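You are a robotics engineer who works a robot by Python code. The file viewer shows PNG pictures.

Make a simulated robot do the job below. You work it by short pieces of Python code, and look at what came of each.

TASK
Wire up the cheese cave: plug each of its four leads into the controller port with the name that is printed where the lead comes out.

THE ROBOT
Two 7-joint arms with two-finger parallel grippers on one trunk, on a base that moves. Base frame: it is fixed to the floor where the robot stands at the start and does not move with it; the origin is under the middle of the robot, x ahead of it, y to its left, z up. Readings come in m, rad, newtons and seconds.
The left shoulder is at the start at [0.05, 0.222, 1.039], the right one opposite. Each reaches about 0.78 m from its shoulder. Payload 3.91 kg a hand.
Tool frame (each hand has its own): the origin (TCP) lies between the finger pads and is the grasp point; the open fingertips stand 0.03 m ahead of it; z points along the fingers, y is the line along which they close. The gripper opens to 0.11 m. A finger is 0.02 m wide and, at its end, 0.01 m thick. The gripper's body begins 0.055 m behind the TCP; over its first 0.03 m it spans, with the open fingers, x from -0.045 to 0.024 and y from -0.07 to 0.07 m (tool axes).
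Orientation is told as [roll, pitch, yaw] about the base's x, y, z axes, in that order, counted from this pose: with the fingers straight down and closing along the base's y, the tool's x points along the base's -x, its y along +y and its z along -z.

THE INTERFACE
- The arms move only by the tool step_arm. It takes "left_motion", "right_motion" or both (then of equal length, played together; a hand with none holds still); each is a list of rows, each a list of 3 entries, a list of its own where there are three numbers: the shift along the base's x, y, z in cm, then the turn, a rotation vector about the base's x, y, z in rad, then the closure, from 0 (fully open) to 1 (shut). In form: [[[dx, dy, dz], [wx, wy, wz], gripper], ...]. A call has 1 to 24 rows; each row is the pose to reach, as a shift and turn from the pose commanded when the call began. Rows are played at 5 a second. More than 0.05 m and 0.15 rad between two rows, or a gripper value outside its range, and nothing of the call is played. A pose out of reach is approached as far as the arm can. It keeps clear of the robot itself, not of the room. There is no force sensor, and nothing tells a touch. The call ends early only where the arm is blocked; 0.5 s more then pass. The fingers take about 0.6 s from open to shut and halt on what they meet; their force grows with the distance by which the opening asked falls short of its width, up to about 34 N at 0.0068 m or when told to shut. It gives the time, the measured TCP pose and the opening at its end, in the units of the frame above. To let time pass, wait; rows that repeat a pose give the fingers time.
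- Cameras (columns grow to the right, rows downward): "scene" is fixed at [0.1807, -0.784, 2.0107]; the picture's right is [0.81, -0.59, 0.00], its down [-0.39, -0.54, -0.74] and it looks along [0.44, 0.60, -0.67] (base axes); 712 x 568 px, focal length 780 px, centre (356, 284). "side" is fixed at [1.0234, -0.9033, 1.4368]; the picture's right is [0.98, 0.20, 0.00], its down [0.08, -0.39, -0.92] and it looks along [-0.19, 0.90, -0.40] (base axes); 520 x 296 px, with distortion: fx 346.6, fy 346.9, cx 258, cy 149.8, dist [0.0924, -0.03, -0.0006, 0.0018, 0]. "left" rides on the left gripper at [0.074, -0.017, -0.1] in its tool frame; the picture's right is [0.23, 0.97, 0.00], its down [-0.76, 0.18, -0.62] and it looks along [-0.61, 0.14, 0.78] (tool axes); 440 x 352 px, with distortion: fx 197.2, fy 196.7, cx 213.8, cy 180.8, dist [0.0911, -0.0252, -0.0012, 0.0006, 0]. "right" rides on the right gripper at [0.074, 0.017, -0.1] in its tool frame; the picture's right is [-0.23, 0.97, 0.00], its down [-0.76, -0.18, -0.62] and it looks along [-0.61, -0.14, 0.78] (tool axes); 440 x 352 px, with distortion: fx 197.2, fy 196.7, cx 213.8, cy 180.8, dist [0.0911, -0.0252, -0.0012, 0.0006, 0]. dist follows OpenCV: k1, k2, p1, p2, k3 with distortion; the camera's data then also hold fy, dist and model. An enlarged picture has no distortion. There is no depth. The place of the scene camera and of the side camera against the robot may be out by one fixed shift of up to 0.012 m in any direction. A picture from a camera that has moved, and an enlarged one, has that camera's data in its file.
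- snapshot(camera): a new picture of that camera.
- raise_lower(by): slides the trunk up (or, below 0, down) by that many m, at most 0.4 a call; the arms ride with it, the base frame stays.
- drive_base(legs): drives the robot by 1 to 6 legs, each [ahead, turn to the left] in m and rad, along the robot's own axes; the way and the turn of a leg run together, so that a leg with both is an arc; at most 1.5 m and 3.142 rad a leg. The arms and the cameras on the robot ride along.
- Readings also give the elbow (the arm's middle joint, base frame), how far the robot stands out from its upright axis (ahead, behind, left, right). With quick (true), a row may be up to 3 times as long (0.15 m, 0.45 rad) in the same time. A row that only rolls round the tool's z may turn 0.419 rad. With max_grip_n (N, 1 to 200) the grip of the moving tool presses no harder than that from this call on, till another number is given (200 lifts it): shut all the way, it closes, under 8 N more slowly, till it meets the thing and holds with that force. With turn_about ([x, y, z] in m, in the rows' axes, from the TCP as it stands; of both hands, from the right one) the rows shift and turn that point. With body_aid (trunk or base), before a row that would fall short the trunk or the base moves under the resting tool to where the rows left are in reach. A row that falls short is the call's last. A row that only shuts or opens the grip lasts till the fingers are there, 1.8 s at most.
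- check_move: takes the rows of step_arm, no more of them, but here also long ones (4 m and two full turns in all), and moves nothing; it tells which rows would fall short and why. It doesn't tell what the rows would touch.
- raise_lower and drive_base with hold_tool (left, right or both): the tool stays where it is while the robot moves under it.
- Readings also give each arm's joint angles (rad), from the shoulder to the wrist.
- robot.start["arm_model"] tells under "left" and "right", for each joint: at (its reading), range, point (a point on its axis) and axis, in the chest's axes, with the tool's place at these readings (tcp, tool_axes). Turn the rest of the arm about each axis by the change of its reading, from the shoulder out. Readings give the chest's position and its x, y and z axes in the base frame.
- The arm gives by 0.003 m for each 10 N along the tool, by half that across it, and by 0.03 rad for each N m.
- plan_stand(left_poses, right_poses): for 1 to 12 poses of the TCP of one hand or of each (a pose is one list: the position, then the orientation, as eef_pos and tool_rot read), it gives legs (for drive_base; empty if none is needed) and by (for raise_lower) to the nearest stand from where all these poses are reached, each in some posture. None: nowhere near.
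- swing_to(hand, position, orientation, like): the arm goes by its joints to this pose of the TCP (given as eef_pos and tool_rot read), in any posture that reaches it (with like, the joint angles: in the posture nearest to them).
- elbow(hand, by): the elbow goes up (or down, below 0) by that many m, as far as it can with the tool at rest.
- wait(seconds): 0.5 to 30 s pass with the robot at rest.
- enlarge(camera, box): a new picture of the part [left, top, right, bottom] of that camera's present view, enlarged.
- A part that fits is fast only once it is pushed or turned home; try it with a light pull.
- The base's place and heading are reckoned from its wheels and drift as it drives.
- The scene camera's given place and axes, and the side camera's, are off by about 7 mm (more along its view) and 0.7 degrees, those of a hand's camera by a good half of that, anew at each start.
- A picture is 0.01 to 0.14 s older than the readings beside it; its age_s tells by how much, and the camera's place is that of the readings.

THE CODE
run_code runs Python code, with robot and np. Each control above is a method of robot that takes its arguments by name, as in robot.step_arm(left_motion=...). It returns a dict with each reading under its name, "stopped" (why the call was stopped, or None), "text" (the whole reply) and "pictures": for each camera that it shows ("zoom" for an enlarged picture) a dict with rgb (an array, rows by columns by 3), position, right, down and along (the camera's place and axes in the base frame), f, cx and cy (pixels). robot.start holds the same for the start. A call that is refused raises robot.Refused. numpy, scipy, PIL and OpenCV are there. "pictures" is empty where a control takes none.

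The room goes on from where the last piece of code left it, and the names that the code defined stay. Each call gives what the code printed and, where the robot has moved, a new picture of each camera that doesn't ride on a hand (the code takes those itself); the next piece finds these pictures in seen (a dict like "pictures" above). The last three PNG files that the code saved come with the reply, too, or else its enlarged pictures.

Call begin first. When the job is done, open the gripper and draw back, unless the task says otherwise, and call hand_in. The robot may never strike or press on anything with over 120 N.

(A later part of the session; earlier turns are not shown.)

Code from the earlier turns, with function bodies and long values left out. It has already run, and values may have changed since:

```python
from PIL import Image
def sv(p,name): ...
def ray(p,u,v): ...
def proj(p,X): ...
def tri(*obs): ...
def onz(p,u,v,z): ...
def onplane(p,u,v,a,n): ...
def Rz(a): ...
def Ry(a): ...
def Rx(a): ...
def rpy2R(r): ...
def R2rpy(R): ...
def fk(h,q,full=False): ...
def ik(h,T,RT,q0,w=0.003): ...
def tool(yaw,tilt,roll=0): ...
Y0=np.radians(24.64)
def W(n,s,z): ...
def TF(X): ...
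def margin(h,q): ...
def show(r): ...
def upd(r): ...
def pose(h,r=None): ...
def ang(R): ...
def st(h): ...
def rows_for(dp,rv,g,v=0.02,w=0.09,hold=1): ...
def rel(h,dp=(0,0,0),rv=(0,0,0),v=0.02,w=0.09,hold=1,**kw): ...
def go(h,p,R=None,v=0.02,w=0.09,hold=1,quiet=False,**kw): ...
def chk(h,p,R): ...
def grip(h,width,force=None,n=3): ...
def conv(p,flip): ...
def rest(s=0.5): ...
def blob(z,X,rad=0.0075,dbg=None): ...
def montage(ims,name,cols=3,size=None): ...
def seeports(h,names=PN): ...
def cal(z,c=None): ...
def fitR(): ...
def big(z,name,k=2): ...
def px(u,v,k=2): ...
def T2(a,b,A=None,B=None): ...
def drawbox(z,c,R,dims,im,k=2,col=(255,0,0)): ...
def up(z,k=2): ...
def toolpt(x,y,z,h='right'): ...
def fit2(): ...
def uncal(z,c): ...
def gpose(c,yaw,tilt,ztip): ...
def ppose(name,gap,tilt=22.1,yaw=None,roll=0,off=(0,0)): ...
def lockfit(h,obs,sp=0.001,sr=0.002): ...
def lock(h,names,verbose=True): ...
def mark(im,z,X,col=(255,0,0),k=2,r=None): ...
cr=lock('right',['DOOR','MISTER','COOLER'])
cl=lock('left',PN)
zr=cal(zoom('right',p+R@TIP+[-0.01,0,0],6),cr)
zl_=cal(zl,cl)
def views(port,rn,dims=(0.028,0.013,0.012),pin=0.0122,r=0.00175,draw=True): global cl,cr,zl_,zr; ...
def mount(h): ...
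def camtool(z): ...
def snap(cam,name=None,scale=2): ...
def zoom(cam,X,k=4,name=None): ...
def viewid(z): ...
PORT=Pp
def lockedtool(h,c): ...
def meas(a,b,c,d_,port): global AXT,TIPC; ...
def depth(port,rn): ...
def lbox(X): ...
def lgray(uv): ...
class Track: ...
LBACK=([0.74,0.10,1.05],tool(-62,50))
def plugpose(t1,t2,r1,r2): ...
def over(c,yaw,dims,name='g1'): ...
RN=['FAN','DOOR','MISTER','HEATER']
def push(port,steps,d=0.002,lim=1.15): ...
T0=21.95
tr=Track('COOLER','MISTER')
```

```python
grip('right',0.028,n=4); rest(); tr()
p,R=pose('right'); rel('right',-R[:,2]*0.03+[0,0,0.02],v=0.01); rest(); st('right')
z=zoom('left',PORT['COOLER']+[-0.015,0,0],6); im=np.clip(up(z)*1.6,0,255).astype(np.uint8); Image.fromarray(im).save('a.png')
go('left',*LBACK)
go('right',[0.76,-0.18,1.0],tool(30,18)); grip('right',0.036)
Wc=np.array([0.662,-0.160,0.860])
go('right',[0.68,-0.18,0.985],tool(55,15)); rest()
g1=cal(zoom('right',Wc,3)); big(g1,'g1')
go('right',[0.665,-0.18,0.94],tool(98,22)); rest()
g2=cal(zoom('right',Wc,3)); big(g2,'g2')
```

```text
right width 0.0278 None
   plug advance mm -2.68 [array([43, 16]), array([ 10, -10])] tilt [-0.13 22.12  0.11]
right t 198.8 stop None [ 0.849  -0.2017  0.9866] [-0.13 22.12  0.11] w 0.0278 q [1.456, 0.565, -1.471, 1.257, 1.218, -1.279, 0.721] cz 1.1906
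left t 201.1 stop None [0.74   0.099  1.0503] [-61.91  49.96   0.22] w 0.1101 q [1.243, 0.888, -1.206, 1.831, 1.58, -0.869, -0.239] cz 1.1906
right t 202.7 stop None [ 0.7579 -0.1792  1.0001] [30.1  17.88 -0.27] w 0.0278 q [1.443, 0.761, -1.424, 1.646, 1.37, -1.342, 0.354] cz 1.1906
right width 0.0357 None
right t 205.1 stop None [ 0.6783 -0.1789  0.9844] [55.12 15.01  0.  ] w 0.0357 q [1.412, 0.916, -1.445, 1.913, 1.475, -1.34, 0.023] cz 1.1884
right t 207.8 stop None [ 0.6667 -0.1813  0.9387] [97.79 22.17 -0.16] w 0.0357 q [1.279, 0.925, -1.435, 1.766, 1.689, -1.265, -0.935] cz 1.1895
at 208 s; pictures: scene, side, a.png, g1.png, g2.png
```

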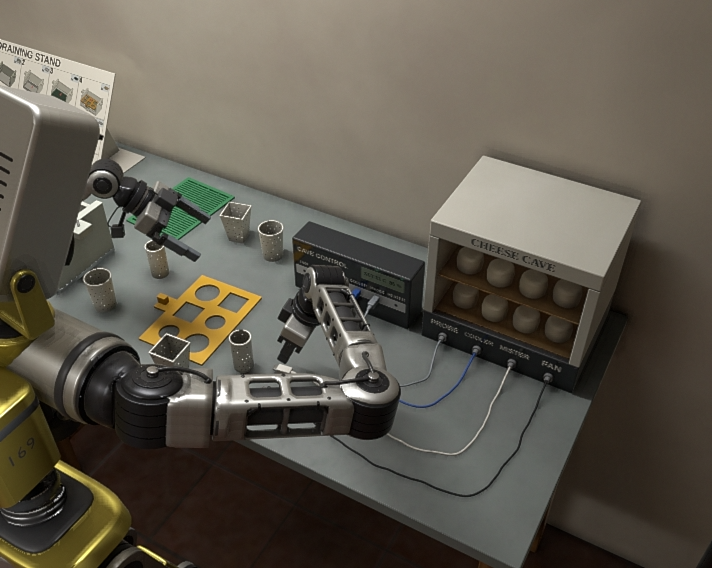

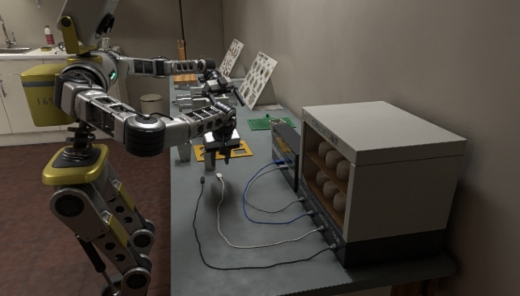

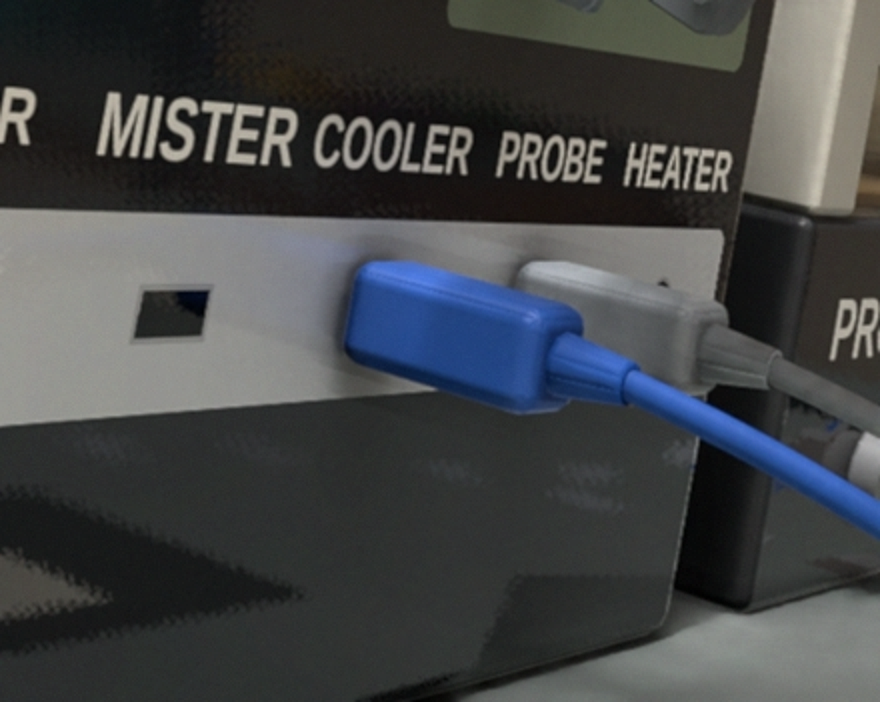

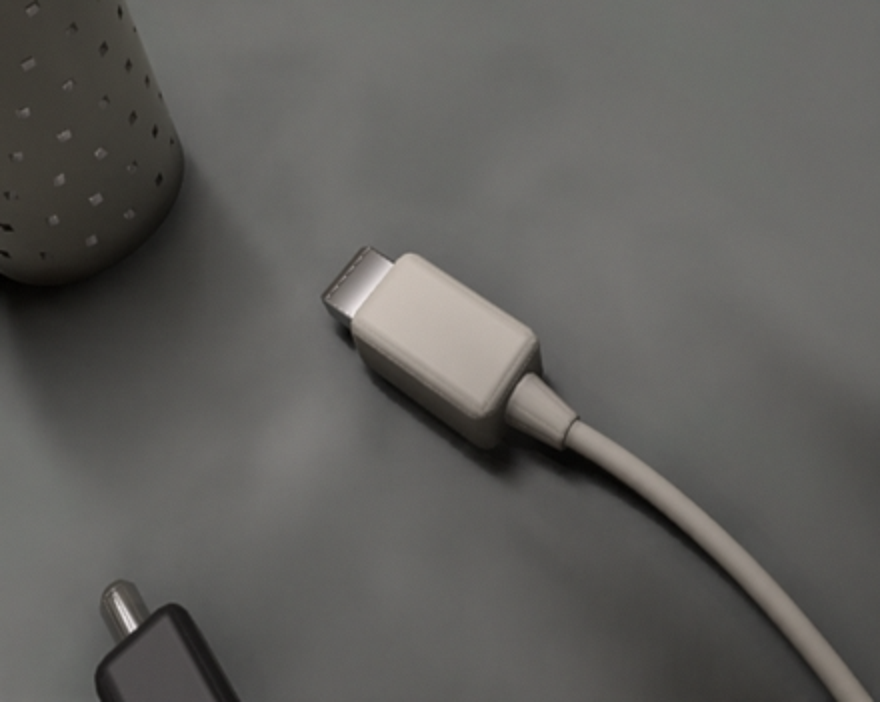

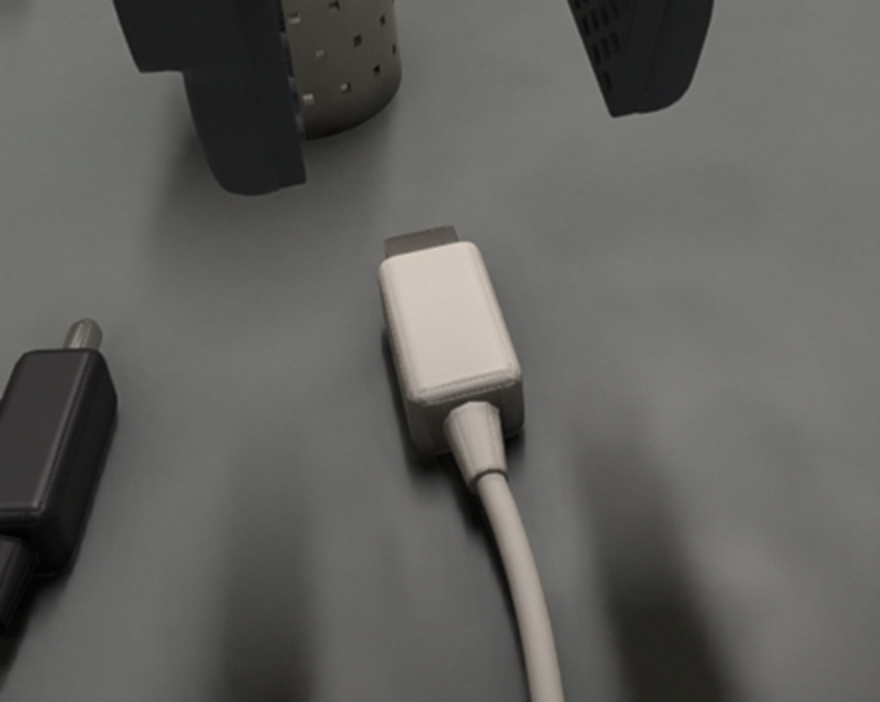

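```python
a1_=T2((323,296),(385,239)); a2_=T2((366,247),(453,226)); print(a1_,a2_,np.linalg.norm(a1_[0]-a2_[0]))
for nm,a_,b_ in [('FL',(354,324),(381,262)),('FR',(409,253),(472,241)),('BL',(478,414),(412,400)),('BR',(538,337),(520,373))]: print(nm,T2(a_,b_))
cW,yW,ax,LW=plugpose((344.5,271.5),(419,232.5),(571,432),(490,482)); cW[2]=0.860; print(cW,LW)
p,R=gpose(cW,yW,22,0.872); go('right',p,R,v=0.012); rest(); go('right',p,R); rest()
z=over(cW,yW,[0.028,0.018,0.012]); zs=zoom('side',cW+[0,0,0.03],5,'z')
```

```text
(array([ 0.6532, -0.1371,  0.8605]), [0.0002, 0.0002]) (array([ 0.6645, -0.1354,  0.8597]), [0.0, 0.0]) 0.011482668884293489
FL (array([ 0.6525, -0.1473,  0.8652]), [0.0001, 0.0001])
FR (array([ 0.6671, -0.145 ,  0.865 ]), [0.0, 0.0])
BL (array([ 0.6559, -0.1725,  0.8634]), [0.0004, 0.0004])
BR (array([ 0.671 , -0.1717,  0.8647]), [0.0001, 0.0001])
(array([ 0.6588, -0.1362,  0.86  ]), [0.0001, 0.0001]) (array([ 0.6651, -0.1835,  0.8585]), [0.0001, 0.0001]) len 0.04776514093062898 yaw 97.52326855006044
[ 0.6618 -0.1587  0.86  ] 0.02276514093062898
right t 209.6 stop None [ 0.6611 -0.1692  0.8988] [97.68 22.17 -0.16] w 0.0357 q [1.204, 0.887, -1.463, 1.747, 1.621, -1.187, -0.929] cz 1.1895
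right t 210.6 stop None [ 0.6632 -0.1684  0.8991] [97.17 21.77 -0.43] w 0.0357 q [1.208, 0.881, -1.464, 1.745, 1.609, -1.189, -0.913] cz 1.1895
plug centre from fingertip centre (along,left,up) mm [ -0.9   1.  -12.9]
at 211 s; pictures: scene, side, g1.png, z.png
```

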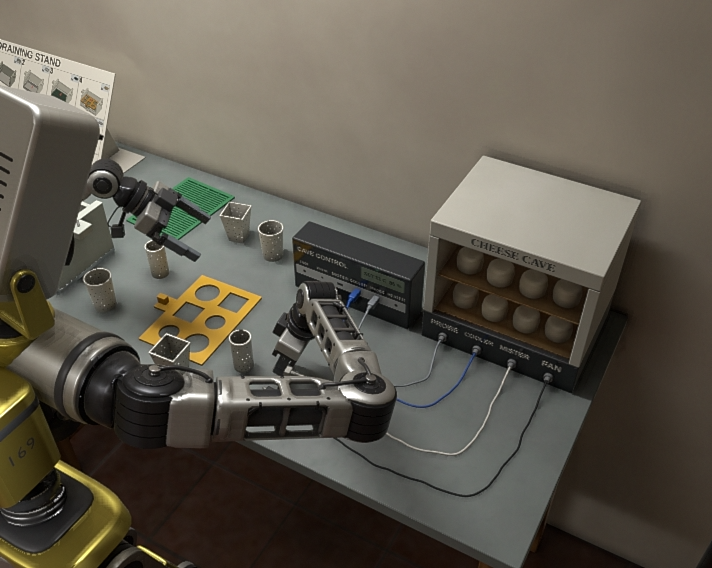

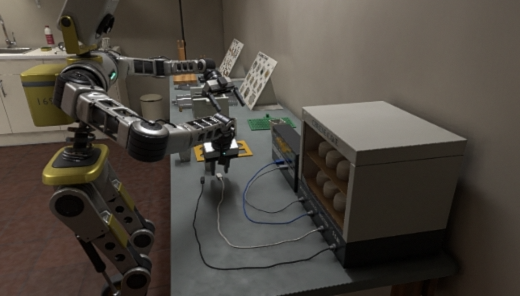

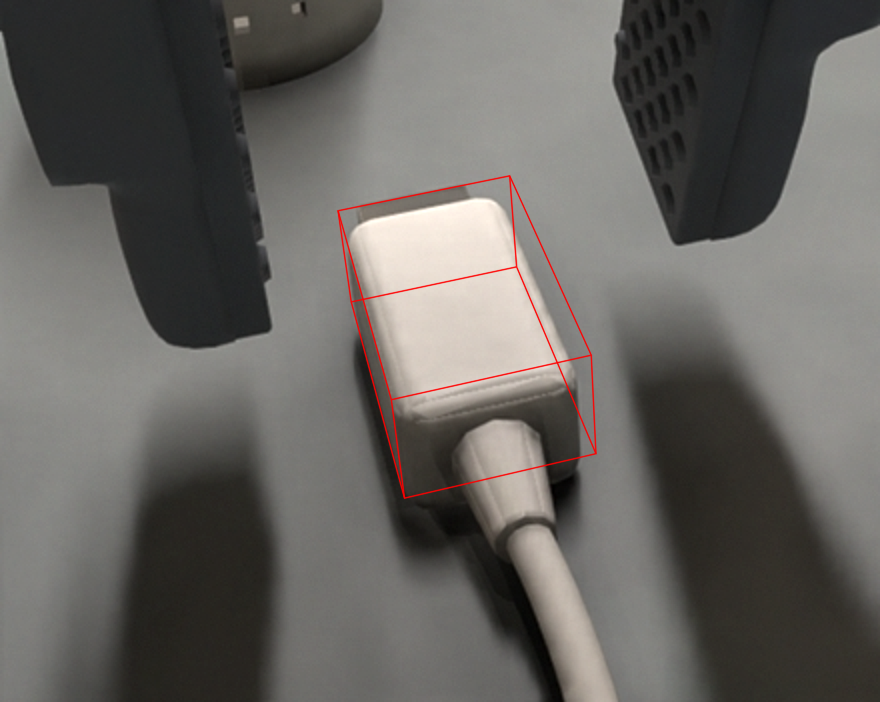

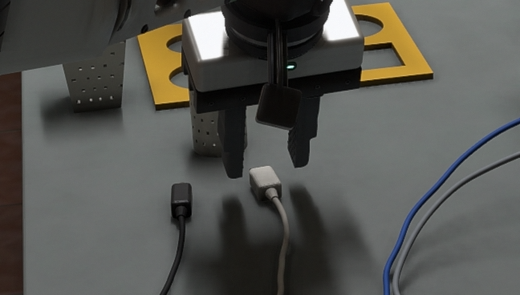

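```python
Rq=Rz(np.radians(yW)); cW[2]=0.8592
rel('right',Rq@[-0.0017,0.0012,-0.008],v=0.004,hold=2); rel('right',[0,0,-0.0055],v=0.002,hold=2); rest(); st('right'); print(toolpt(0,0,0.029))
z=over(cW,yW,[0.028,0.017,0.012])
```

```text
right t 213.8 stop None [ 0.6625 -0.1712  0.8856] [97.29 21.72 -0.27] w 0.0357 q [1.182, 0.88, -1.471, 1.726, 1.597, -1.166, -0.932] cz 1.1895
[ 0.6612 -0.1605  0.8587]
plug centre from fingertip centre (along,left,up) mm [ 1.  -0.6 -0.4]
at 214 s; pictures: scene, side, g1.png
```

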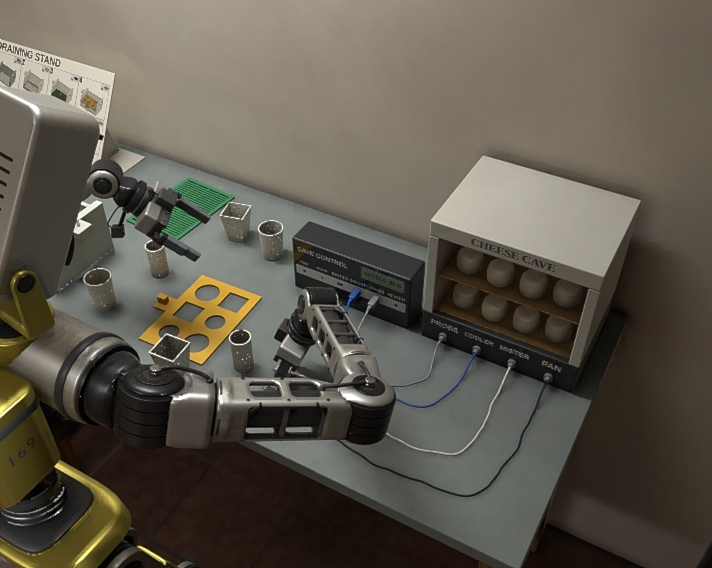

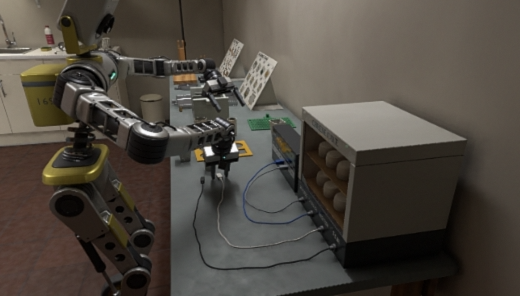

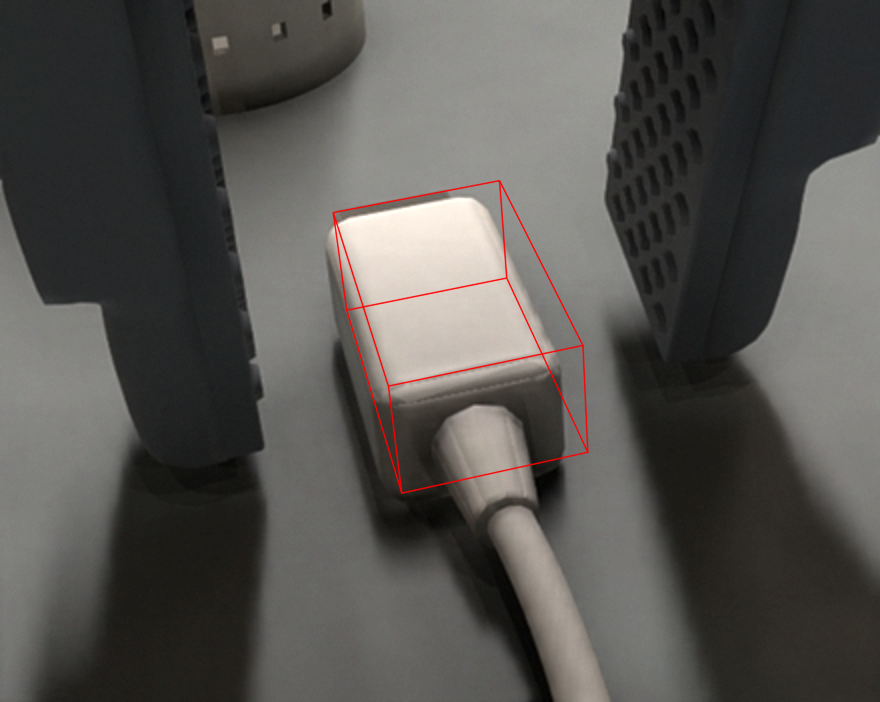

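```python
grip('right',0.024); grip('right',0.0,force=200,n=4); rest(); st('right')
Rl=tool(0,21.8); TIPC=np.array([0,0,0.029])+Rl.T@[0.0235,0,0.0003]; AXT=Rl.T@[1,0,0]; TIP=TIPC.copy()
rel('right',[0,0,0.015],v=0.005); rel('right',[0.01,-0.005,0.04],v=0.012)
go('right',[0.745,-0.165,0.945],tool(48,22),v=0.012,w=0.06)
p,R=ppose('MISTER',0.018,yaw=0.1,tilt=21.8); go('right',p,R,v=0.012,w=0.06); rest(); a=snap('right','a')
go('left',[0.787,0.0,0.96],tool(-60,55),v=0.015); rest()
PN=['FAN','DOOR','MISTER']; RN=['FAN','DOOR','HEATER']
e=views('MISTER',RN,dims=(0.028,0.017,0.012),pin=0.009,r=(0.012,0.0045))
```

```text
right width 0.0236 None
right width 0.0161 None
right t 216.5 stop None [ 0.6624 -0.1713  0.8856] [97.24 21.66 -0.27] w 0.0161 q [1.182, 0.88, -1.471, 1.726, 1.597, -1.166, -0.932] cz 1.1895
right t 222.0 stop None [ 0.7469 -0.1652  0.9446] [48.49 22.23  0.05] w 0.016 q [1.33, 0.796, -1.456, 1.663, 1.393, -1.143, 0.012] cz 1.1871
right t 225.4 stop None [ 0.8323 -0.1576  0.9396] [ 0.05 21.83  0.  ] w 0.016 q [1.396, 0.497, -1.511, 1.302, 1.145, -1.246, 0.852] cz 1.1833
left t 228.4 stop None [ 0.7892 -0.0009  0.959 ] [-59.66  55.12  -0.13] w 0.1101 q [1.134, 0.541, -1.326, 1.522, 1.346, -0.606, -0.176] cz 1.1859
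lock right ['FAN', 'DOOR', 'HEATER'] [-0.84  0.3  -1.33 -0.63 -0.96  0.15] res mm 0.04
lock left ['FAN', 'DOOR', 'MISTER'] [-0.17 -0.77  0.6   0.46 -0.6  -0.36] res mm 0.05
pred tip-port mm [-17.61   0.27   1.5 ] yaw -0.23 pitch -0.01
at 229 s; pictures: scene, side, a.png, g1.png, g2.png
```

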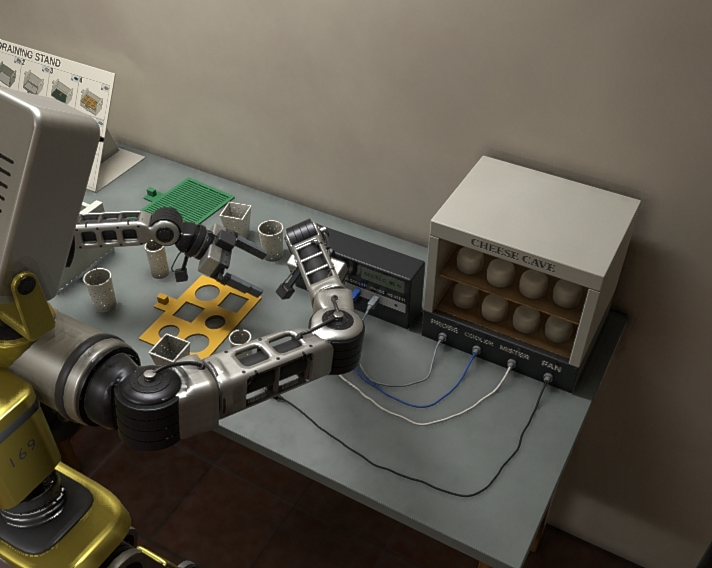

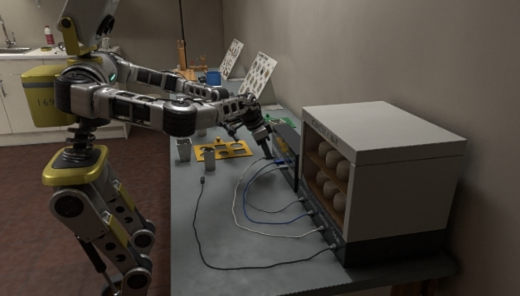

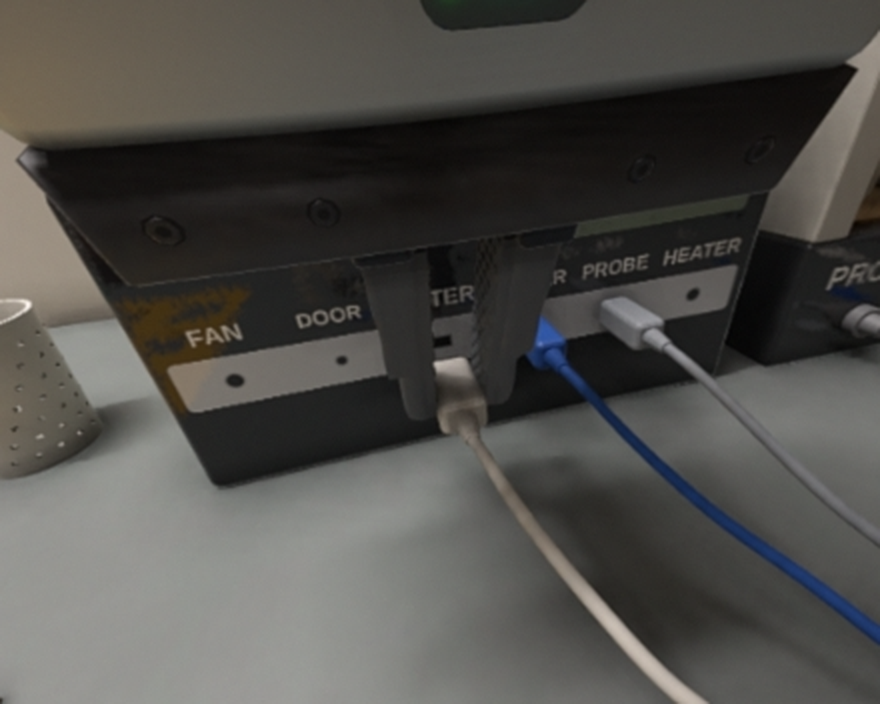

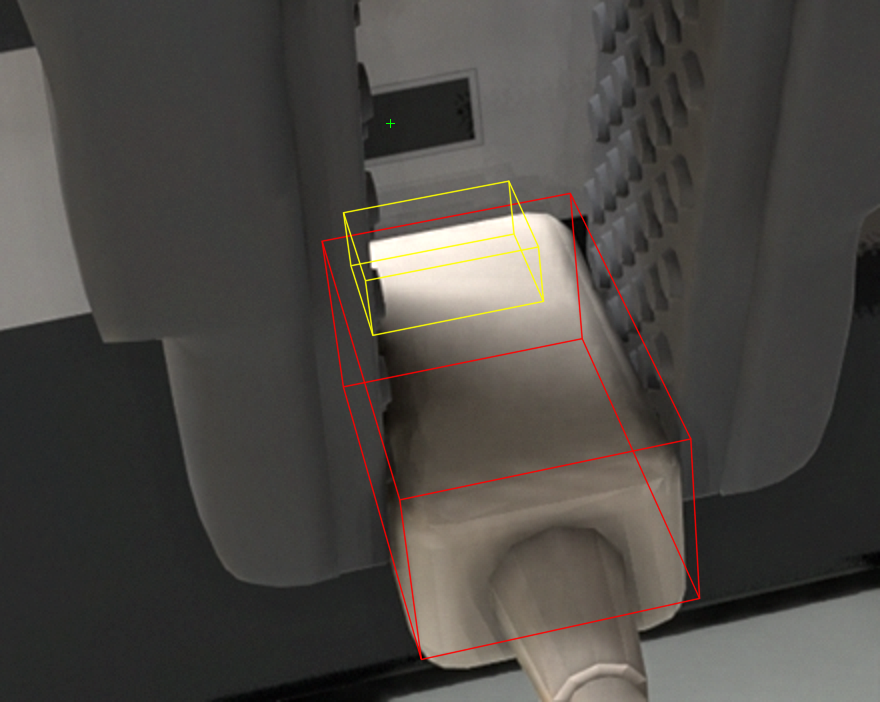

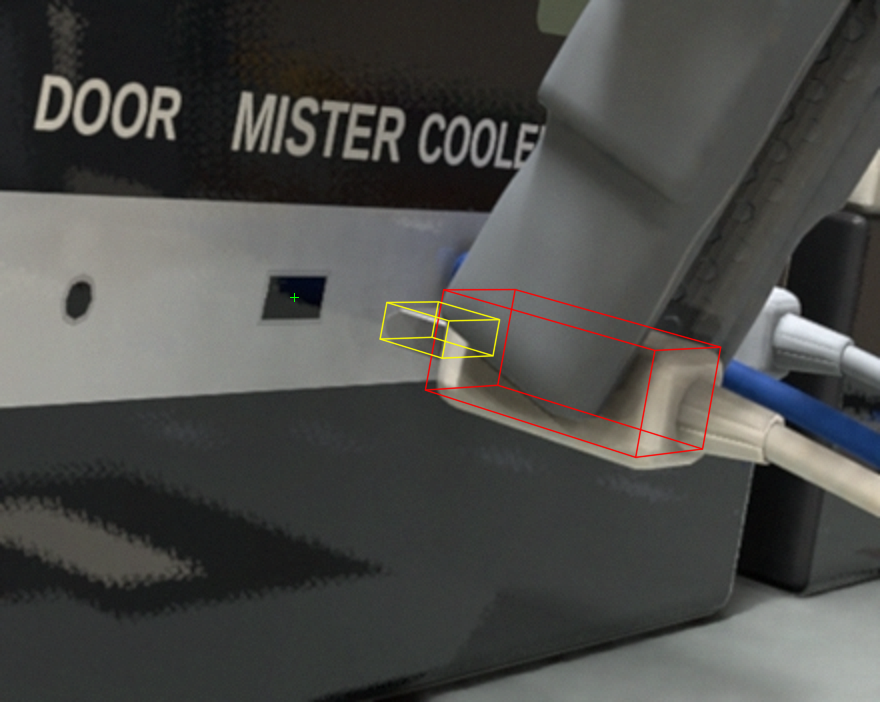

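```python
tl=tri((zr,*px(598,703)),(zl_,*px(771,440))); print(tl, tl[0]-PORT['MISTER'])
p2,R2=lockedtool('right',cr); print('tool',ang(R2)); TIPC=R2.T@(tl[0]-p2)+AXT*0.0478; print(TIPC)
e=views('MISTER',RN,dims=(0.028,0.0162,0.012),pin=0.009,r=(0.012,0.0045))
z=cal(zoom('left',PORT['MISTER']+[-0.014,0,0],12),cl); im=np.clip(up(z)*2.0,0,255).astype(np.uint8); Image.fromarray(im).save('a.png'); zz=z
```

```text
(array([ 0.8176, -0.1567,  0.9126]), [0.0001, 0.0001]) [-0.0663  0.0009  0.0004]
tool [-0.2289 21.7925 -0.0447]
[-0.0207  0.0005  0.0382]
lock right ['FAN', 'DOOR', 'HEATER'] [-0.84  0.3  -1.32 -0.63 -0.97  0.18] res mm 0.04
lock left ['FAN', 'DOOR', 'MISTER'] [-0.18 -0.77  0.62  0.45 -0.62 -0.39] res mm 0.05
pred tip-port mm [-18.5    0.75   0.37] yaw -0.23 pitch -0.01
at 229 s; pictures: g1.png, g2.png, a.png
```

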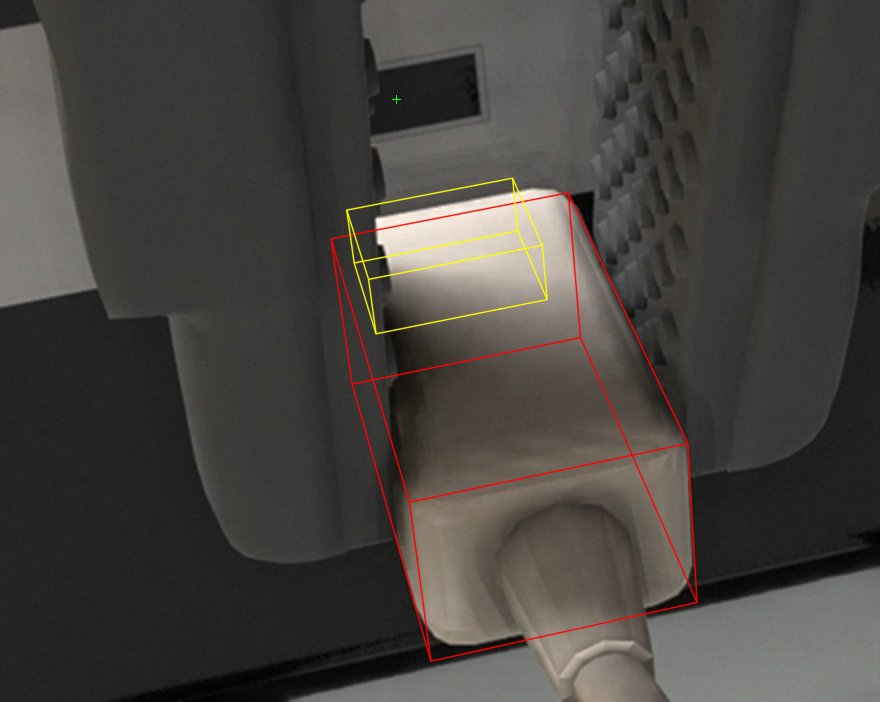

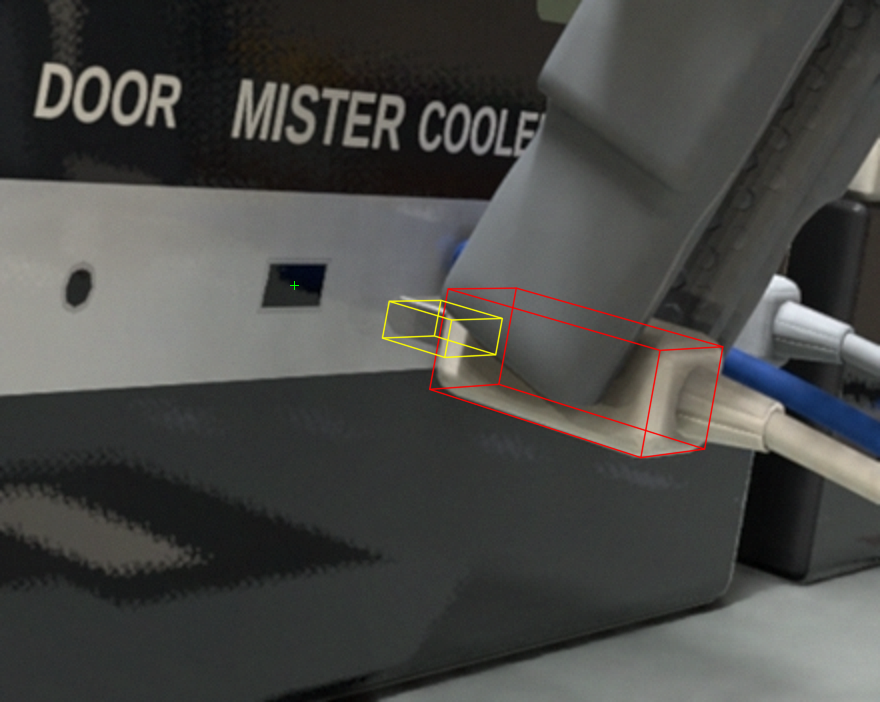

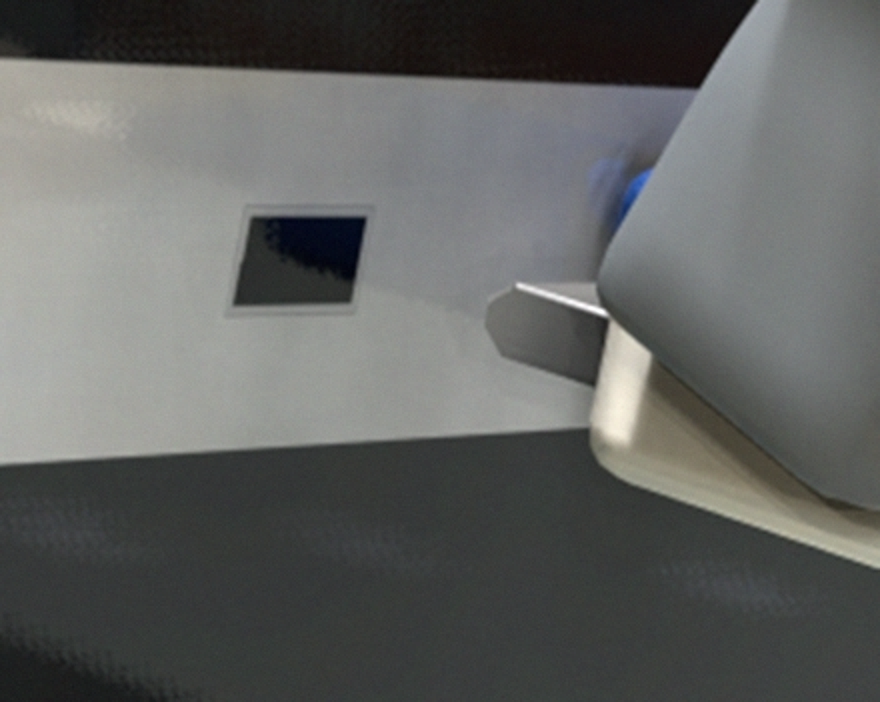

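```python
p2,R2=lockedtool('right',cr); X=p2+R2@TIPC
pts=[onplane(zz,*px(*uv),X+[0,0.006,0],np.array([0,1.,0])) for uv in [(487,313),(517,285),(502,356),(605,315),(596,385)]]
for q in pts: print((q-PORT['MISTER'])*1000)
nose=np.array([pts[0][0],X[1],(pts[1][2]+pts[2][2])/2]); d=nose-tl[0]; print('pitch',np.degrees(np.arcsin(d[2]/np.linalg.norm(d))),np.linalg.norm(d))
TIPC=R2.T@(nose-p2); AXT=R2.T@d/np.linalg.norm(d)
e=depth('MISTER',RN); pit=np.arcsin(d[2]/np.linalg.norm(d))
tipw=Rz(Y0)@(R2@TIPC)
rel('right',[-0.005-e[0],-e[1],-e[2]],[0,pit-np.radians(0.2),np.radians(0.2)],v=0.004,hold=2,turn_about=list(map(float,tipw))); rest(); st('right')
e=views('MISTER',RN,dims=(0.028,0.0162,0.012),pin=0.009,r=(0.012,0.0045))
```

```text
[-18.2881   6.7482   1.3762]
[-19.9867   6.7482   3.4932]
[-19.8579   6.7482  -0.8203]
[-26.2775   6.7482   3.2717]
[-26.5335   6.7482  -0.8228]
pitch 1.1404713508323314 0.048031862386389325
   tip-port mm [-18.29   0.75   1.34] pitch 1.14 yaw -0.23
right t 230.6 stop None [ 0.8441 -0.1578  0.9382] [-0.15 21.09  0.21] w 0.016 q [1.391, 0.454, -1.503, 1.204, 1.164, -1.236, 0.801] cz 1.1859
lock right ['FAN', 'DOOR', 'HEATER'] [-0.1   0.67 -0.68 -0.01 -0.32 -0.5 ] res mm 0.01
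lock left ['FAN', 'DOOR', 'MISTER'] [-0.07 -0.62 -0.28  1.12  0.97  1.6 ] res mm 0.15
pred tip-port mm [-6.17  0.66 -0.4 ] yaw -0.19 pitch 0.39
at 231 s; pictures: scene, side, g1.png, g2.png
```

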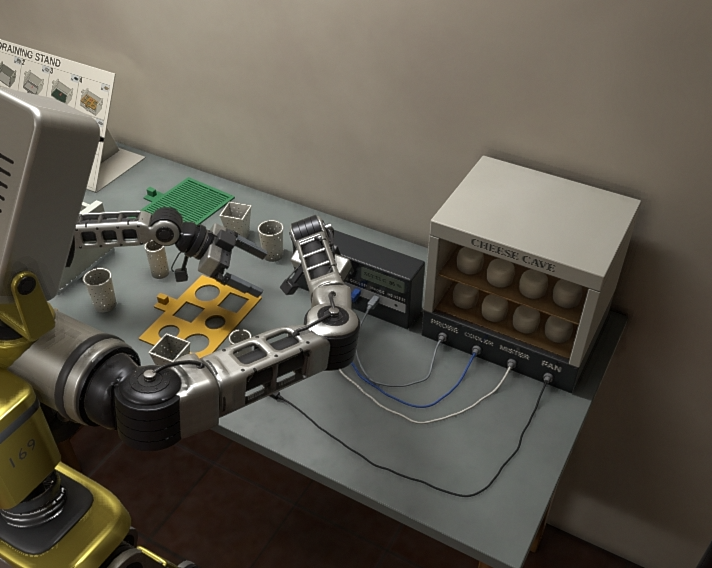

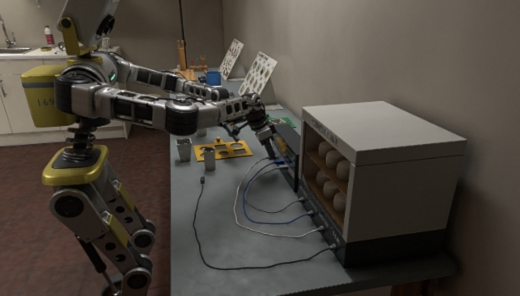

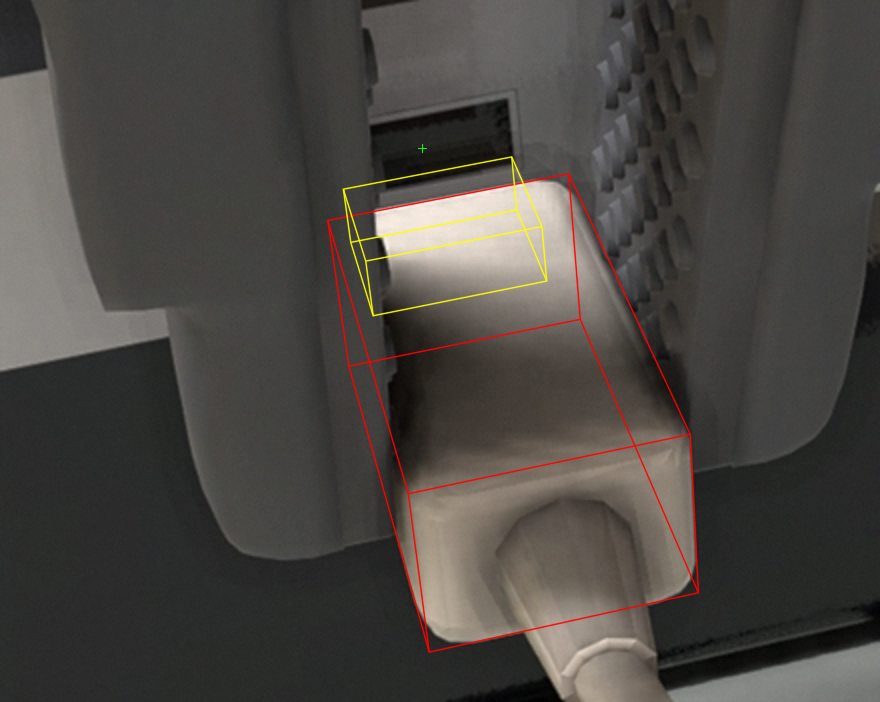

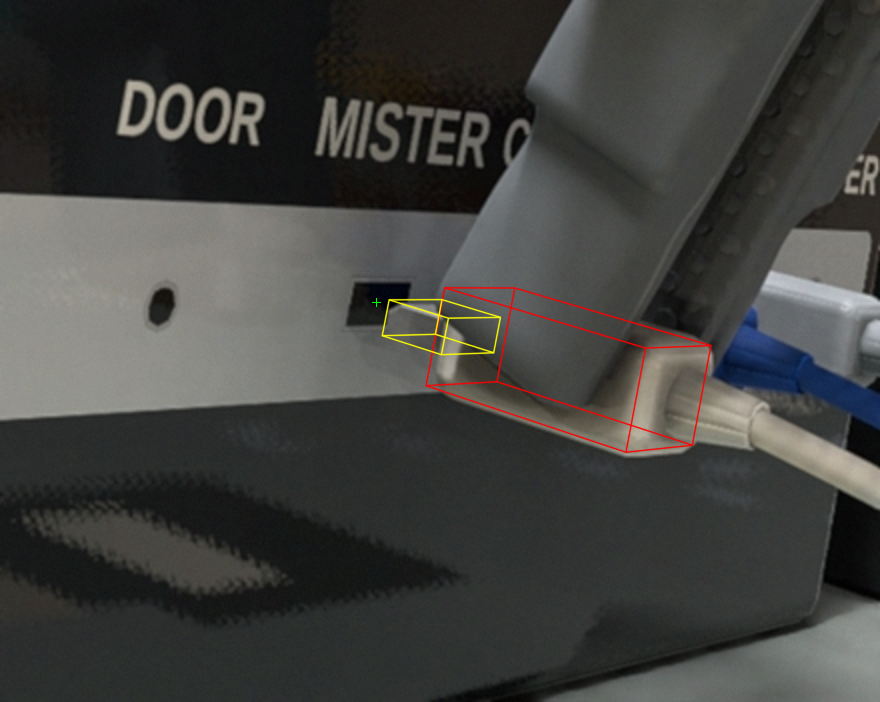

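```python
PN=['FAN','DOOR']
rel('right',[0.0045,-0.0005,0.0004],v=0.0015,hold=2); rest(); st('right')
e=views('MISTER',RN,dims=(0.028,0.0162,0.012),pin=0.009,r=(0.012,0.0045))
z=cal(zoom('left',PORT['MISTER']+[-0.004,0,0],12),cl); im=np.clip(up(z)*2.0,0,255).astype(np.uint8); Image.fromarray(im).save('a.png'); zz=z
```

```text
right t 232.4 stop None [ 0.8497 -0.1586  0.9379] [-0.15 21.09  0.21] w 0.016 q [1.391, 0.442, -1.497, 1.169, 1.169, -1.23, 0.778] cz 1.1859
lock right ['FAN', 'DOOR', 'HEATER'] [ 0.53  0.08 -0.41  0.54  0.12 -0.43] res mm 0.01
lock left ['FAN', 'DOOR'] [-0.21 -0.77  0.52  0.45 -0.4  -0.17] res mm 0.04
pred tip-port mm [-0.72 -0.75 -0.24] yaw -0.22 pitch 0.4
at 232 s; pictures: scene, side, g1.png, g2.png, a.png
```

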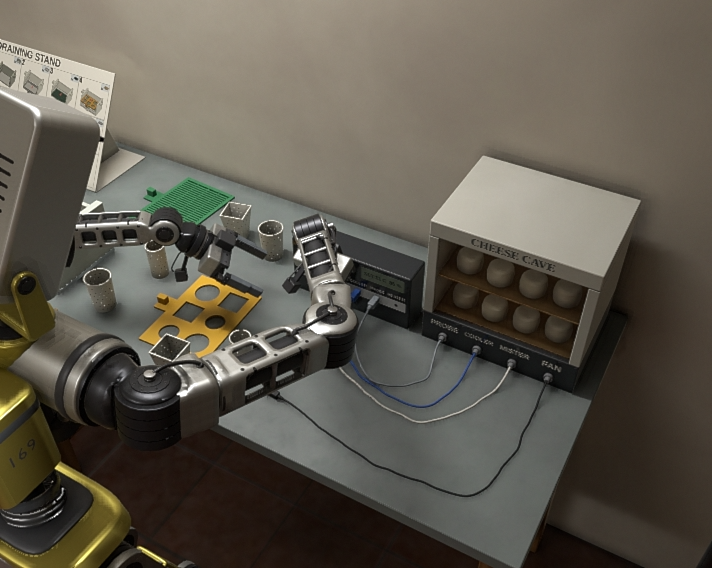

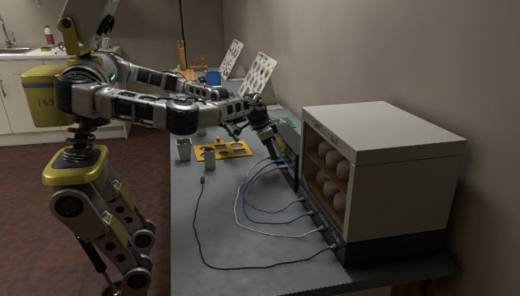

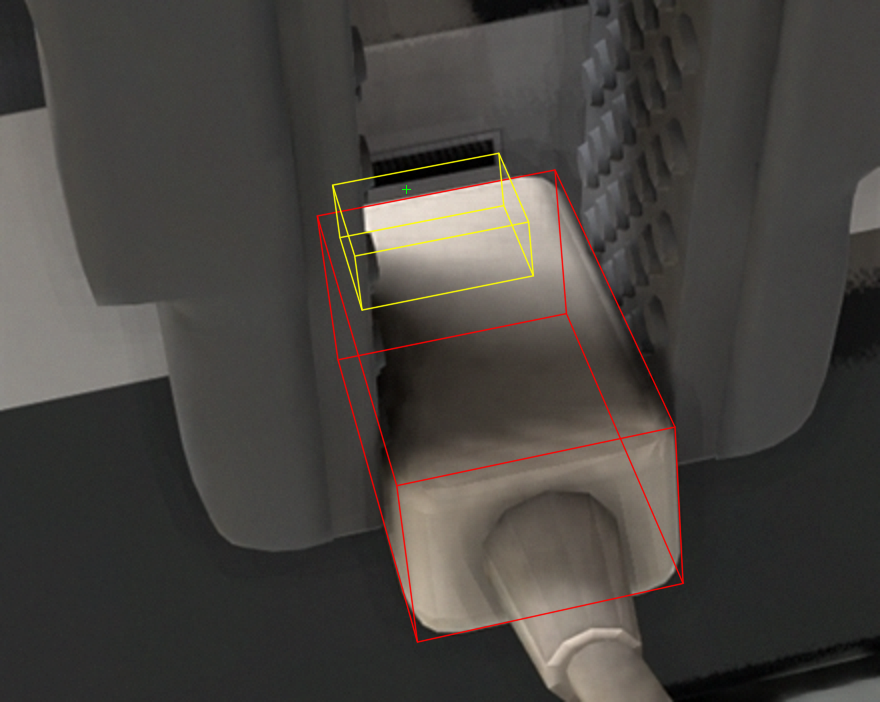

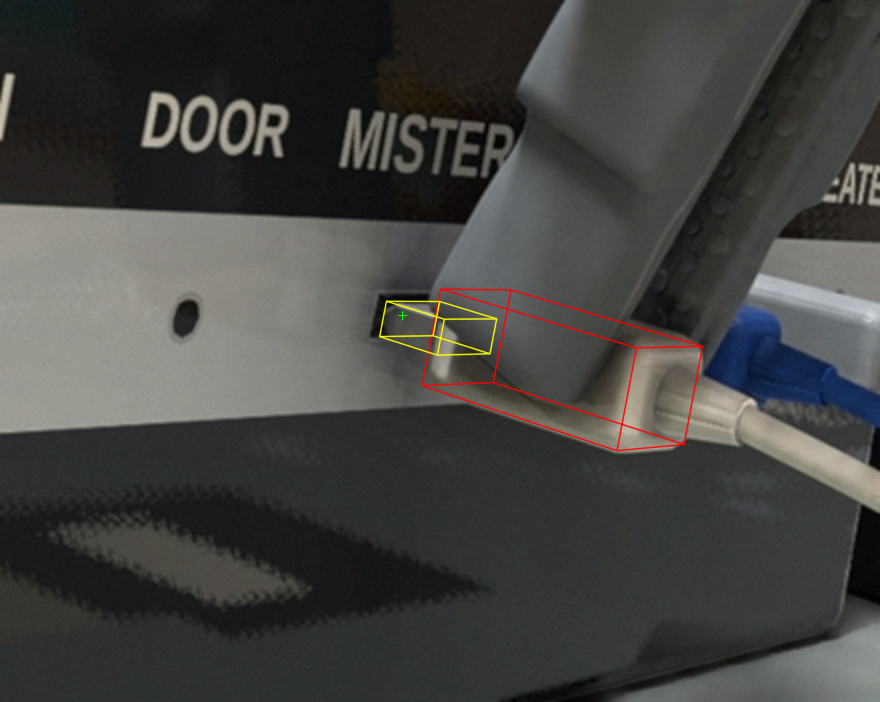

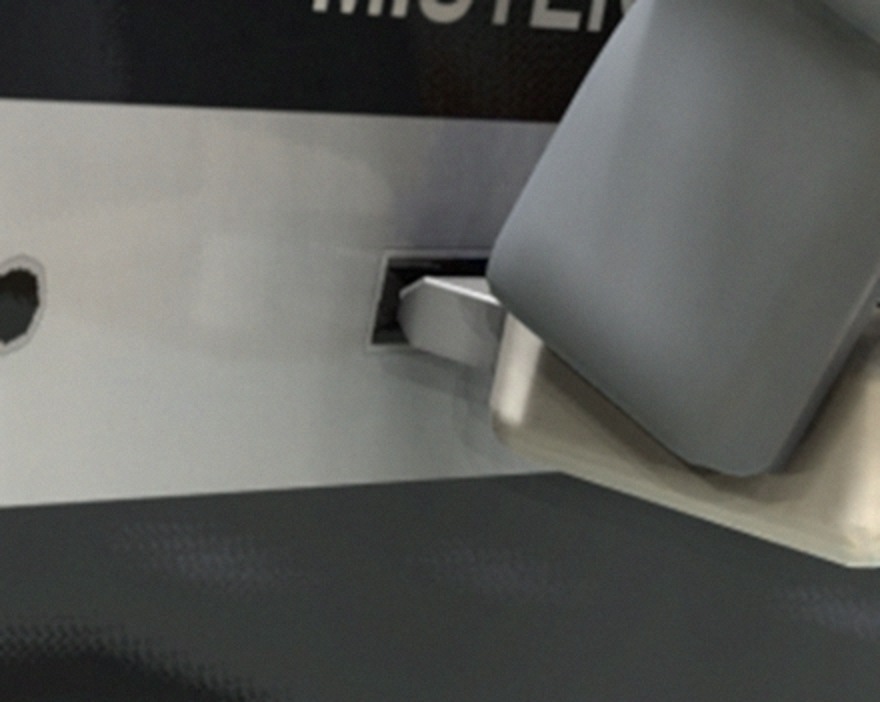

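```python
rel('right',[0,0.0004,0.0002],hold=2); rest(); e=depth('MISTER',RN)
T0=ang(pose('right')[1])[1]
rel('right',[0.002,-0.4*e[1],-0.4*e[2]],v=0.001,hold=2); rest(); e=depth('MISTER',RN)
push('MISTER',1)
e=views('MISTER',RN,dims=(0.028,0.0162,0.012),pin=0.009,r=(0.012,0.0045),draw=False)
z=cal(zoom('left',PORT['MISTER']+[-0.004,0,0],12),cl); im=np.clip(up(z)*2.0,0,255).astype(np.uint8); Image.fromarray(im).save('a.png'); zz=z
```

```text
tip-port mm [-1.23  0.16 -0.35] pitch 0.31 yaw -0.24
   tip-port mm [ 0.8 -0.2 -0. ] pitch 0.21 yaw -0.21
   tip-port mm [ 1.75 -0.35  0.02] pitch 0.2 yaw -0.25
      tilt 20.91 [ 0.8529 -0.1577  0.9395]
lock right ['FAN', 'DOOR', 'HEATER'] [-0.29  0.73 -0.59  1.19 -0.38 -1.53] res mm 0.04
lock left ['FAN', 'DOOR'] [-0.21 -0.79  0.53  0.45 -0.26 -0.08] res mm 0.04
pred tip-port mm [ 1.75 -0.35  0.02] yaw -0.25 pitch 0.2
at 237 s; pictures: scene, side, g1.png, g2.png, a.png
```

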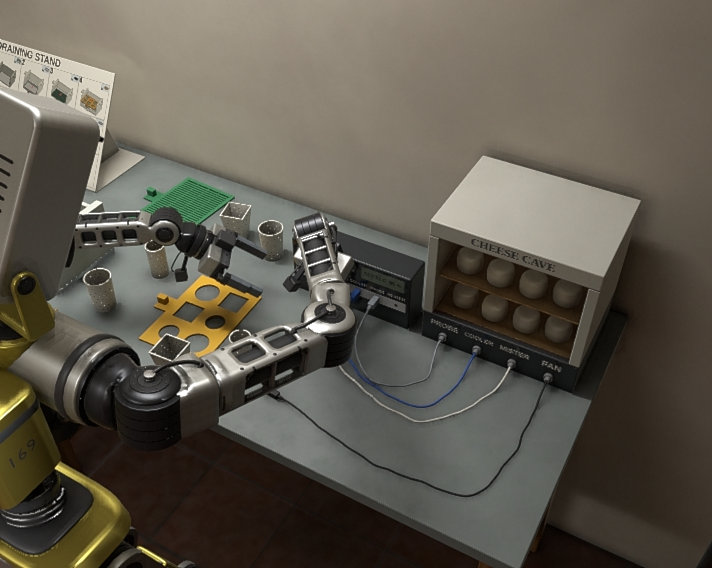

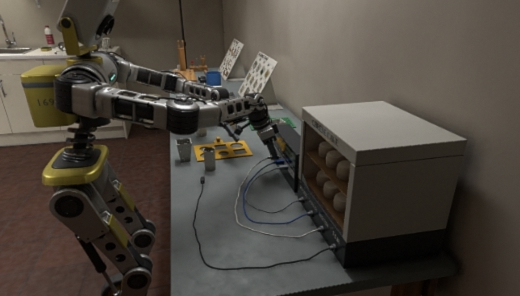

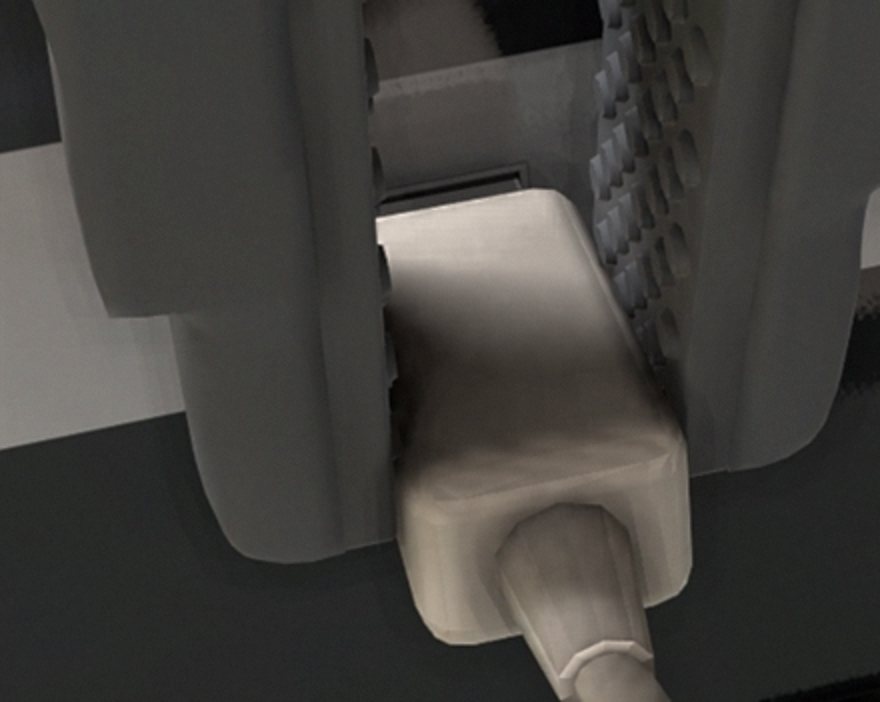

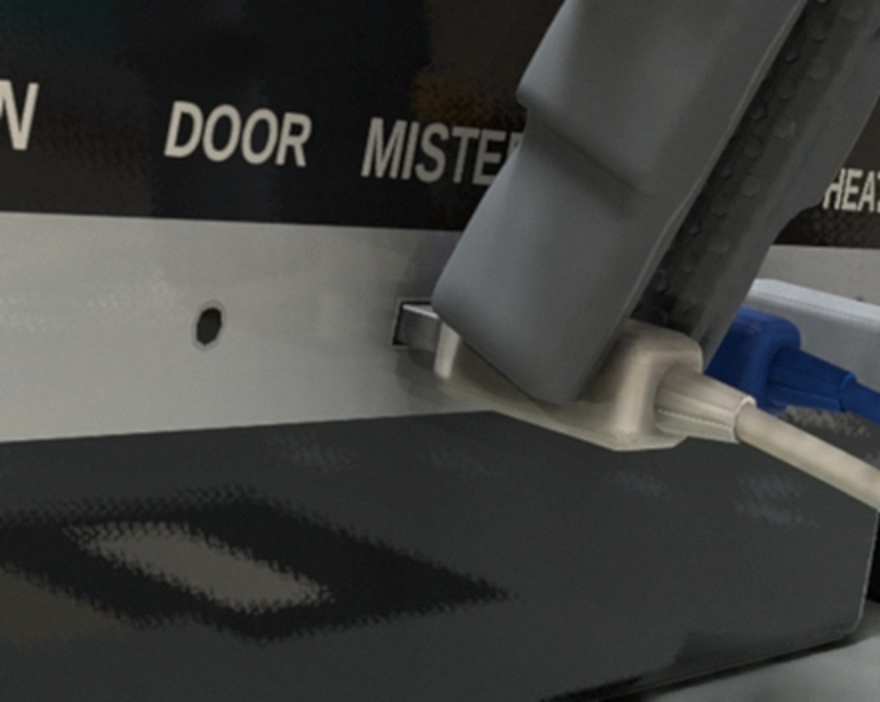

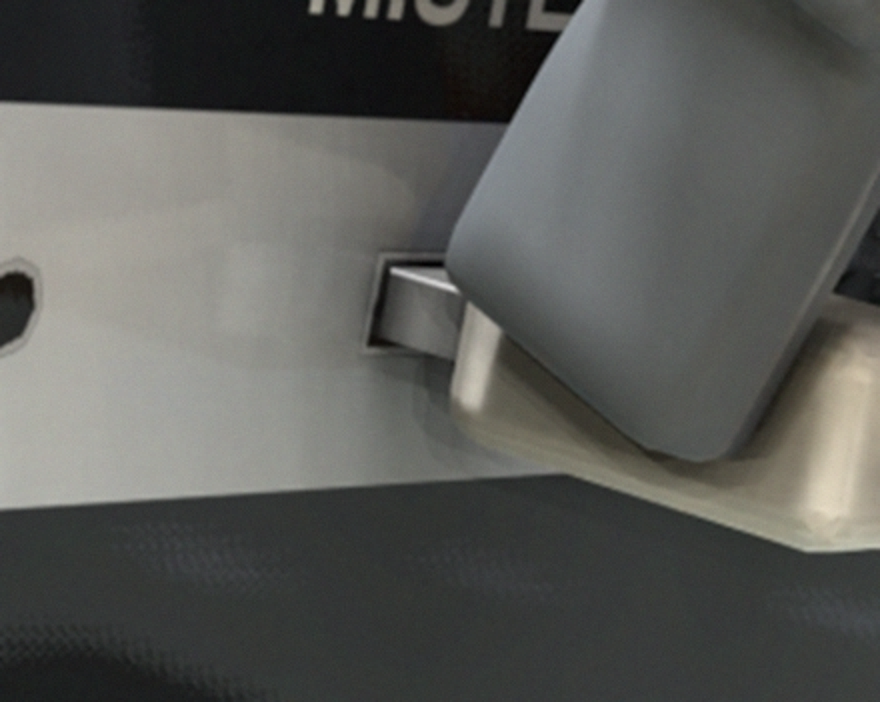

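```python
push('MISTER',5,lim=1.1)
e=views('MISTER',RN,dims=(0.028,0.0162,0.012),pin=0.009,r=(0.012,0.0045),draw=False)
```

```text
tip-port mm [ 2.91 -0.04  0.01] pitch -0.05 yaw -0.29
      tilt 20.74 [ 0.8534 -0.1573  0.9388]
   tip-port mm [ 3.7  -0.08  0.04] pitch -0.12 yaw 0.05
      tilt 20.45 [ 0.855  -0.158   0.9388]
   tip-port mm [ 4.39 -0.03  0.01] pitch -0.25 yaw 0.02
      tilt 20.4 [ 0.8552 -0.1586  0.9384]
   tip-port mm [ 6.95  0.   -0.  ] pitch -0.2 yaw -0.07
      tilt 20.51 [ 0.8586 -0.1585  0.9382]
   tip-port mm [ 8.72 -0.04 -0.03] pitch -0.28 yaw -0.06
      tilt 20.45 [ 0.8609 -0.1589  0.9387]
lock right ['FAN', 'DOOR', 'HEATER'] [ 1.11  0.55 -0.82  0.57  0.25 -0.11] res mm 0.03
lock left ['FAN', 'DOOR'] [-0.29 -0.2   0.17 -0.01 -0.11  0.04] res mm 0.02
pred tip-port mm [ 8.72 -0.04 -0.04] yaw -0.06 pitch -0.28
at 244 s; pictures: scene, side, g1.png, g2.png
```

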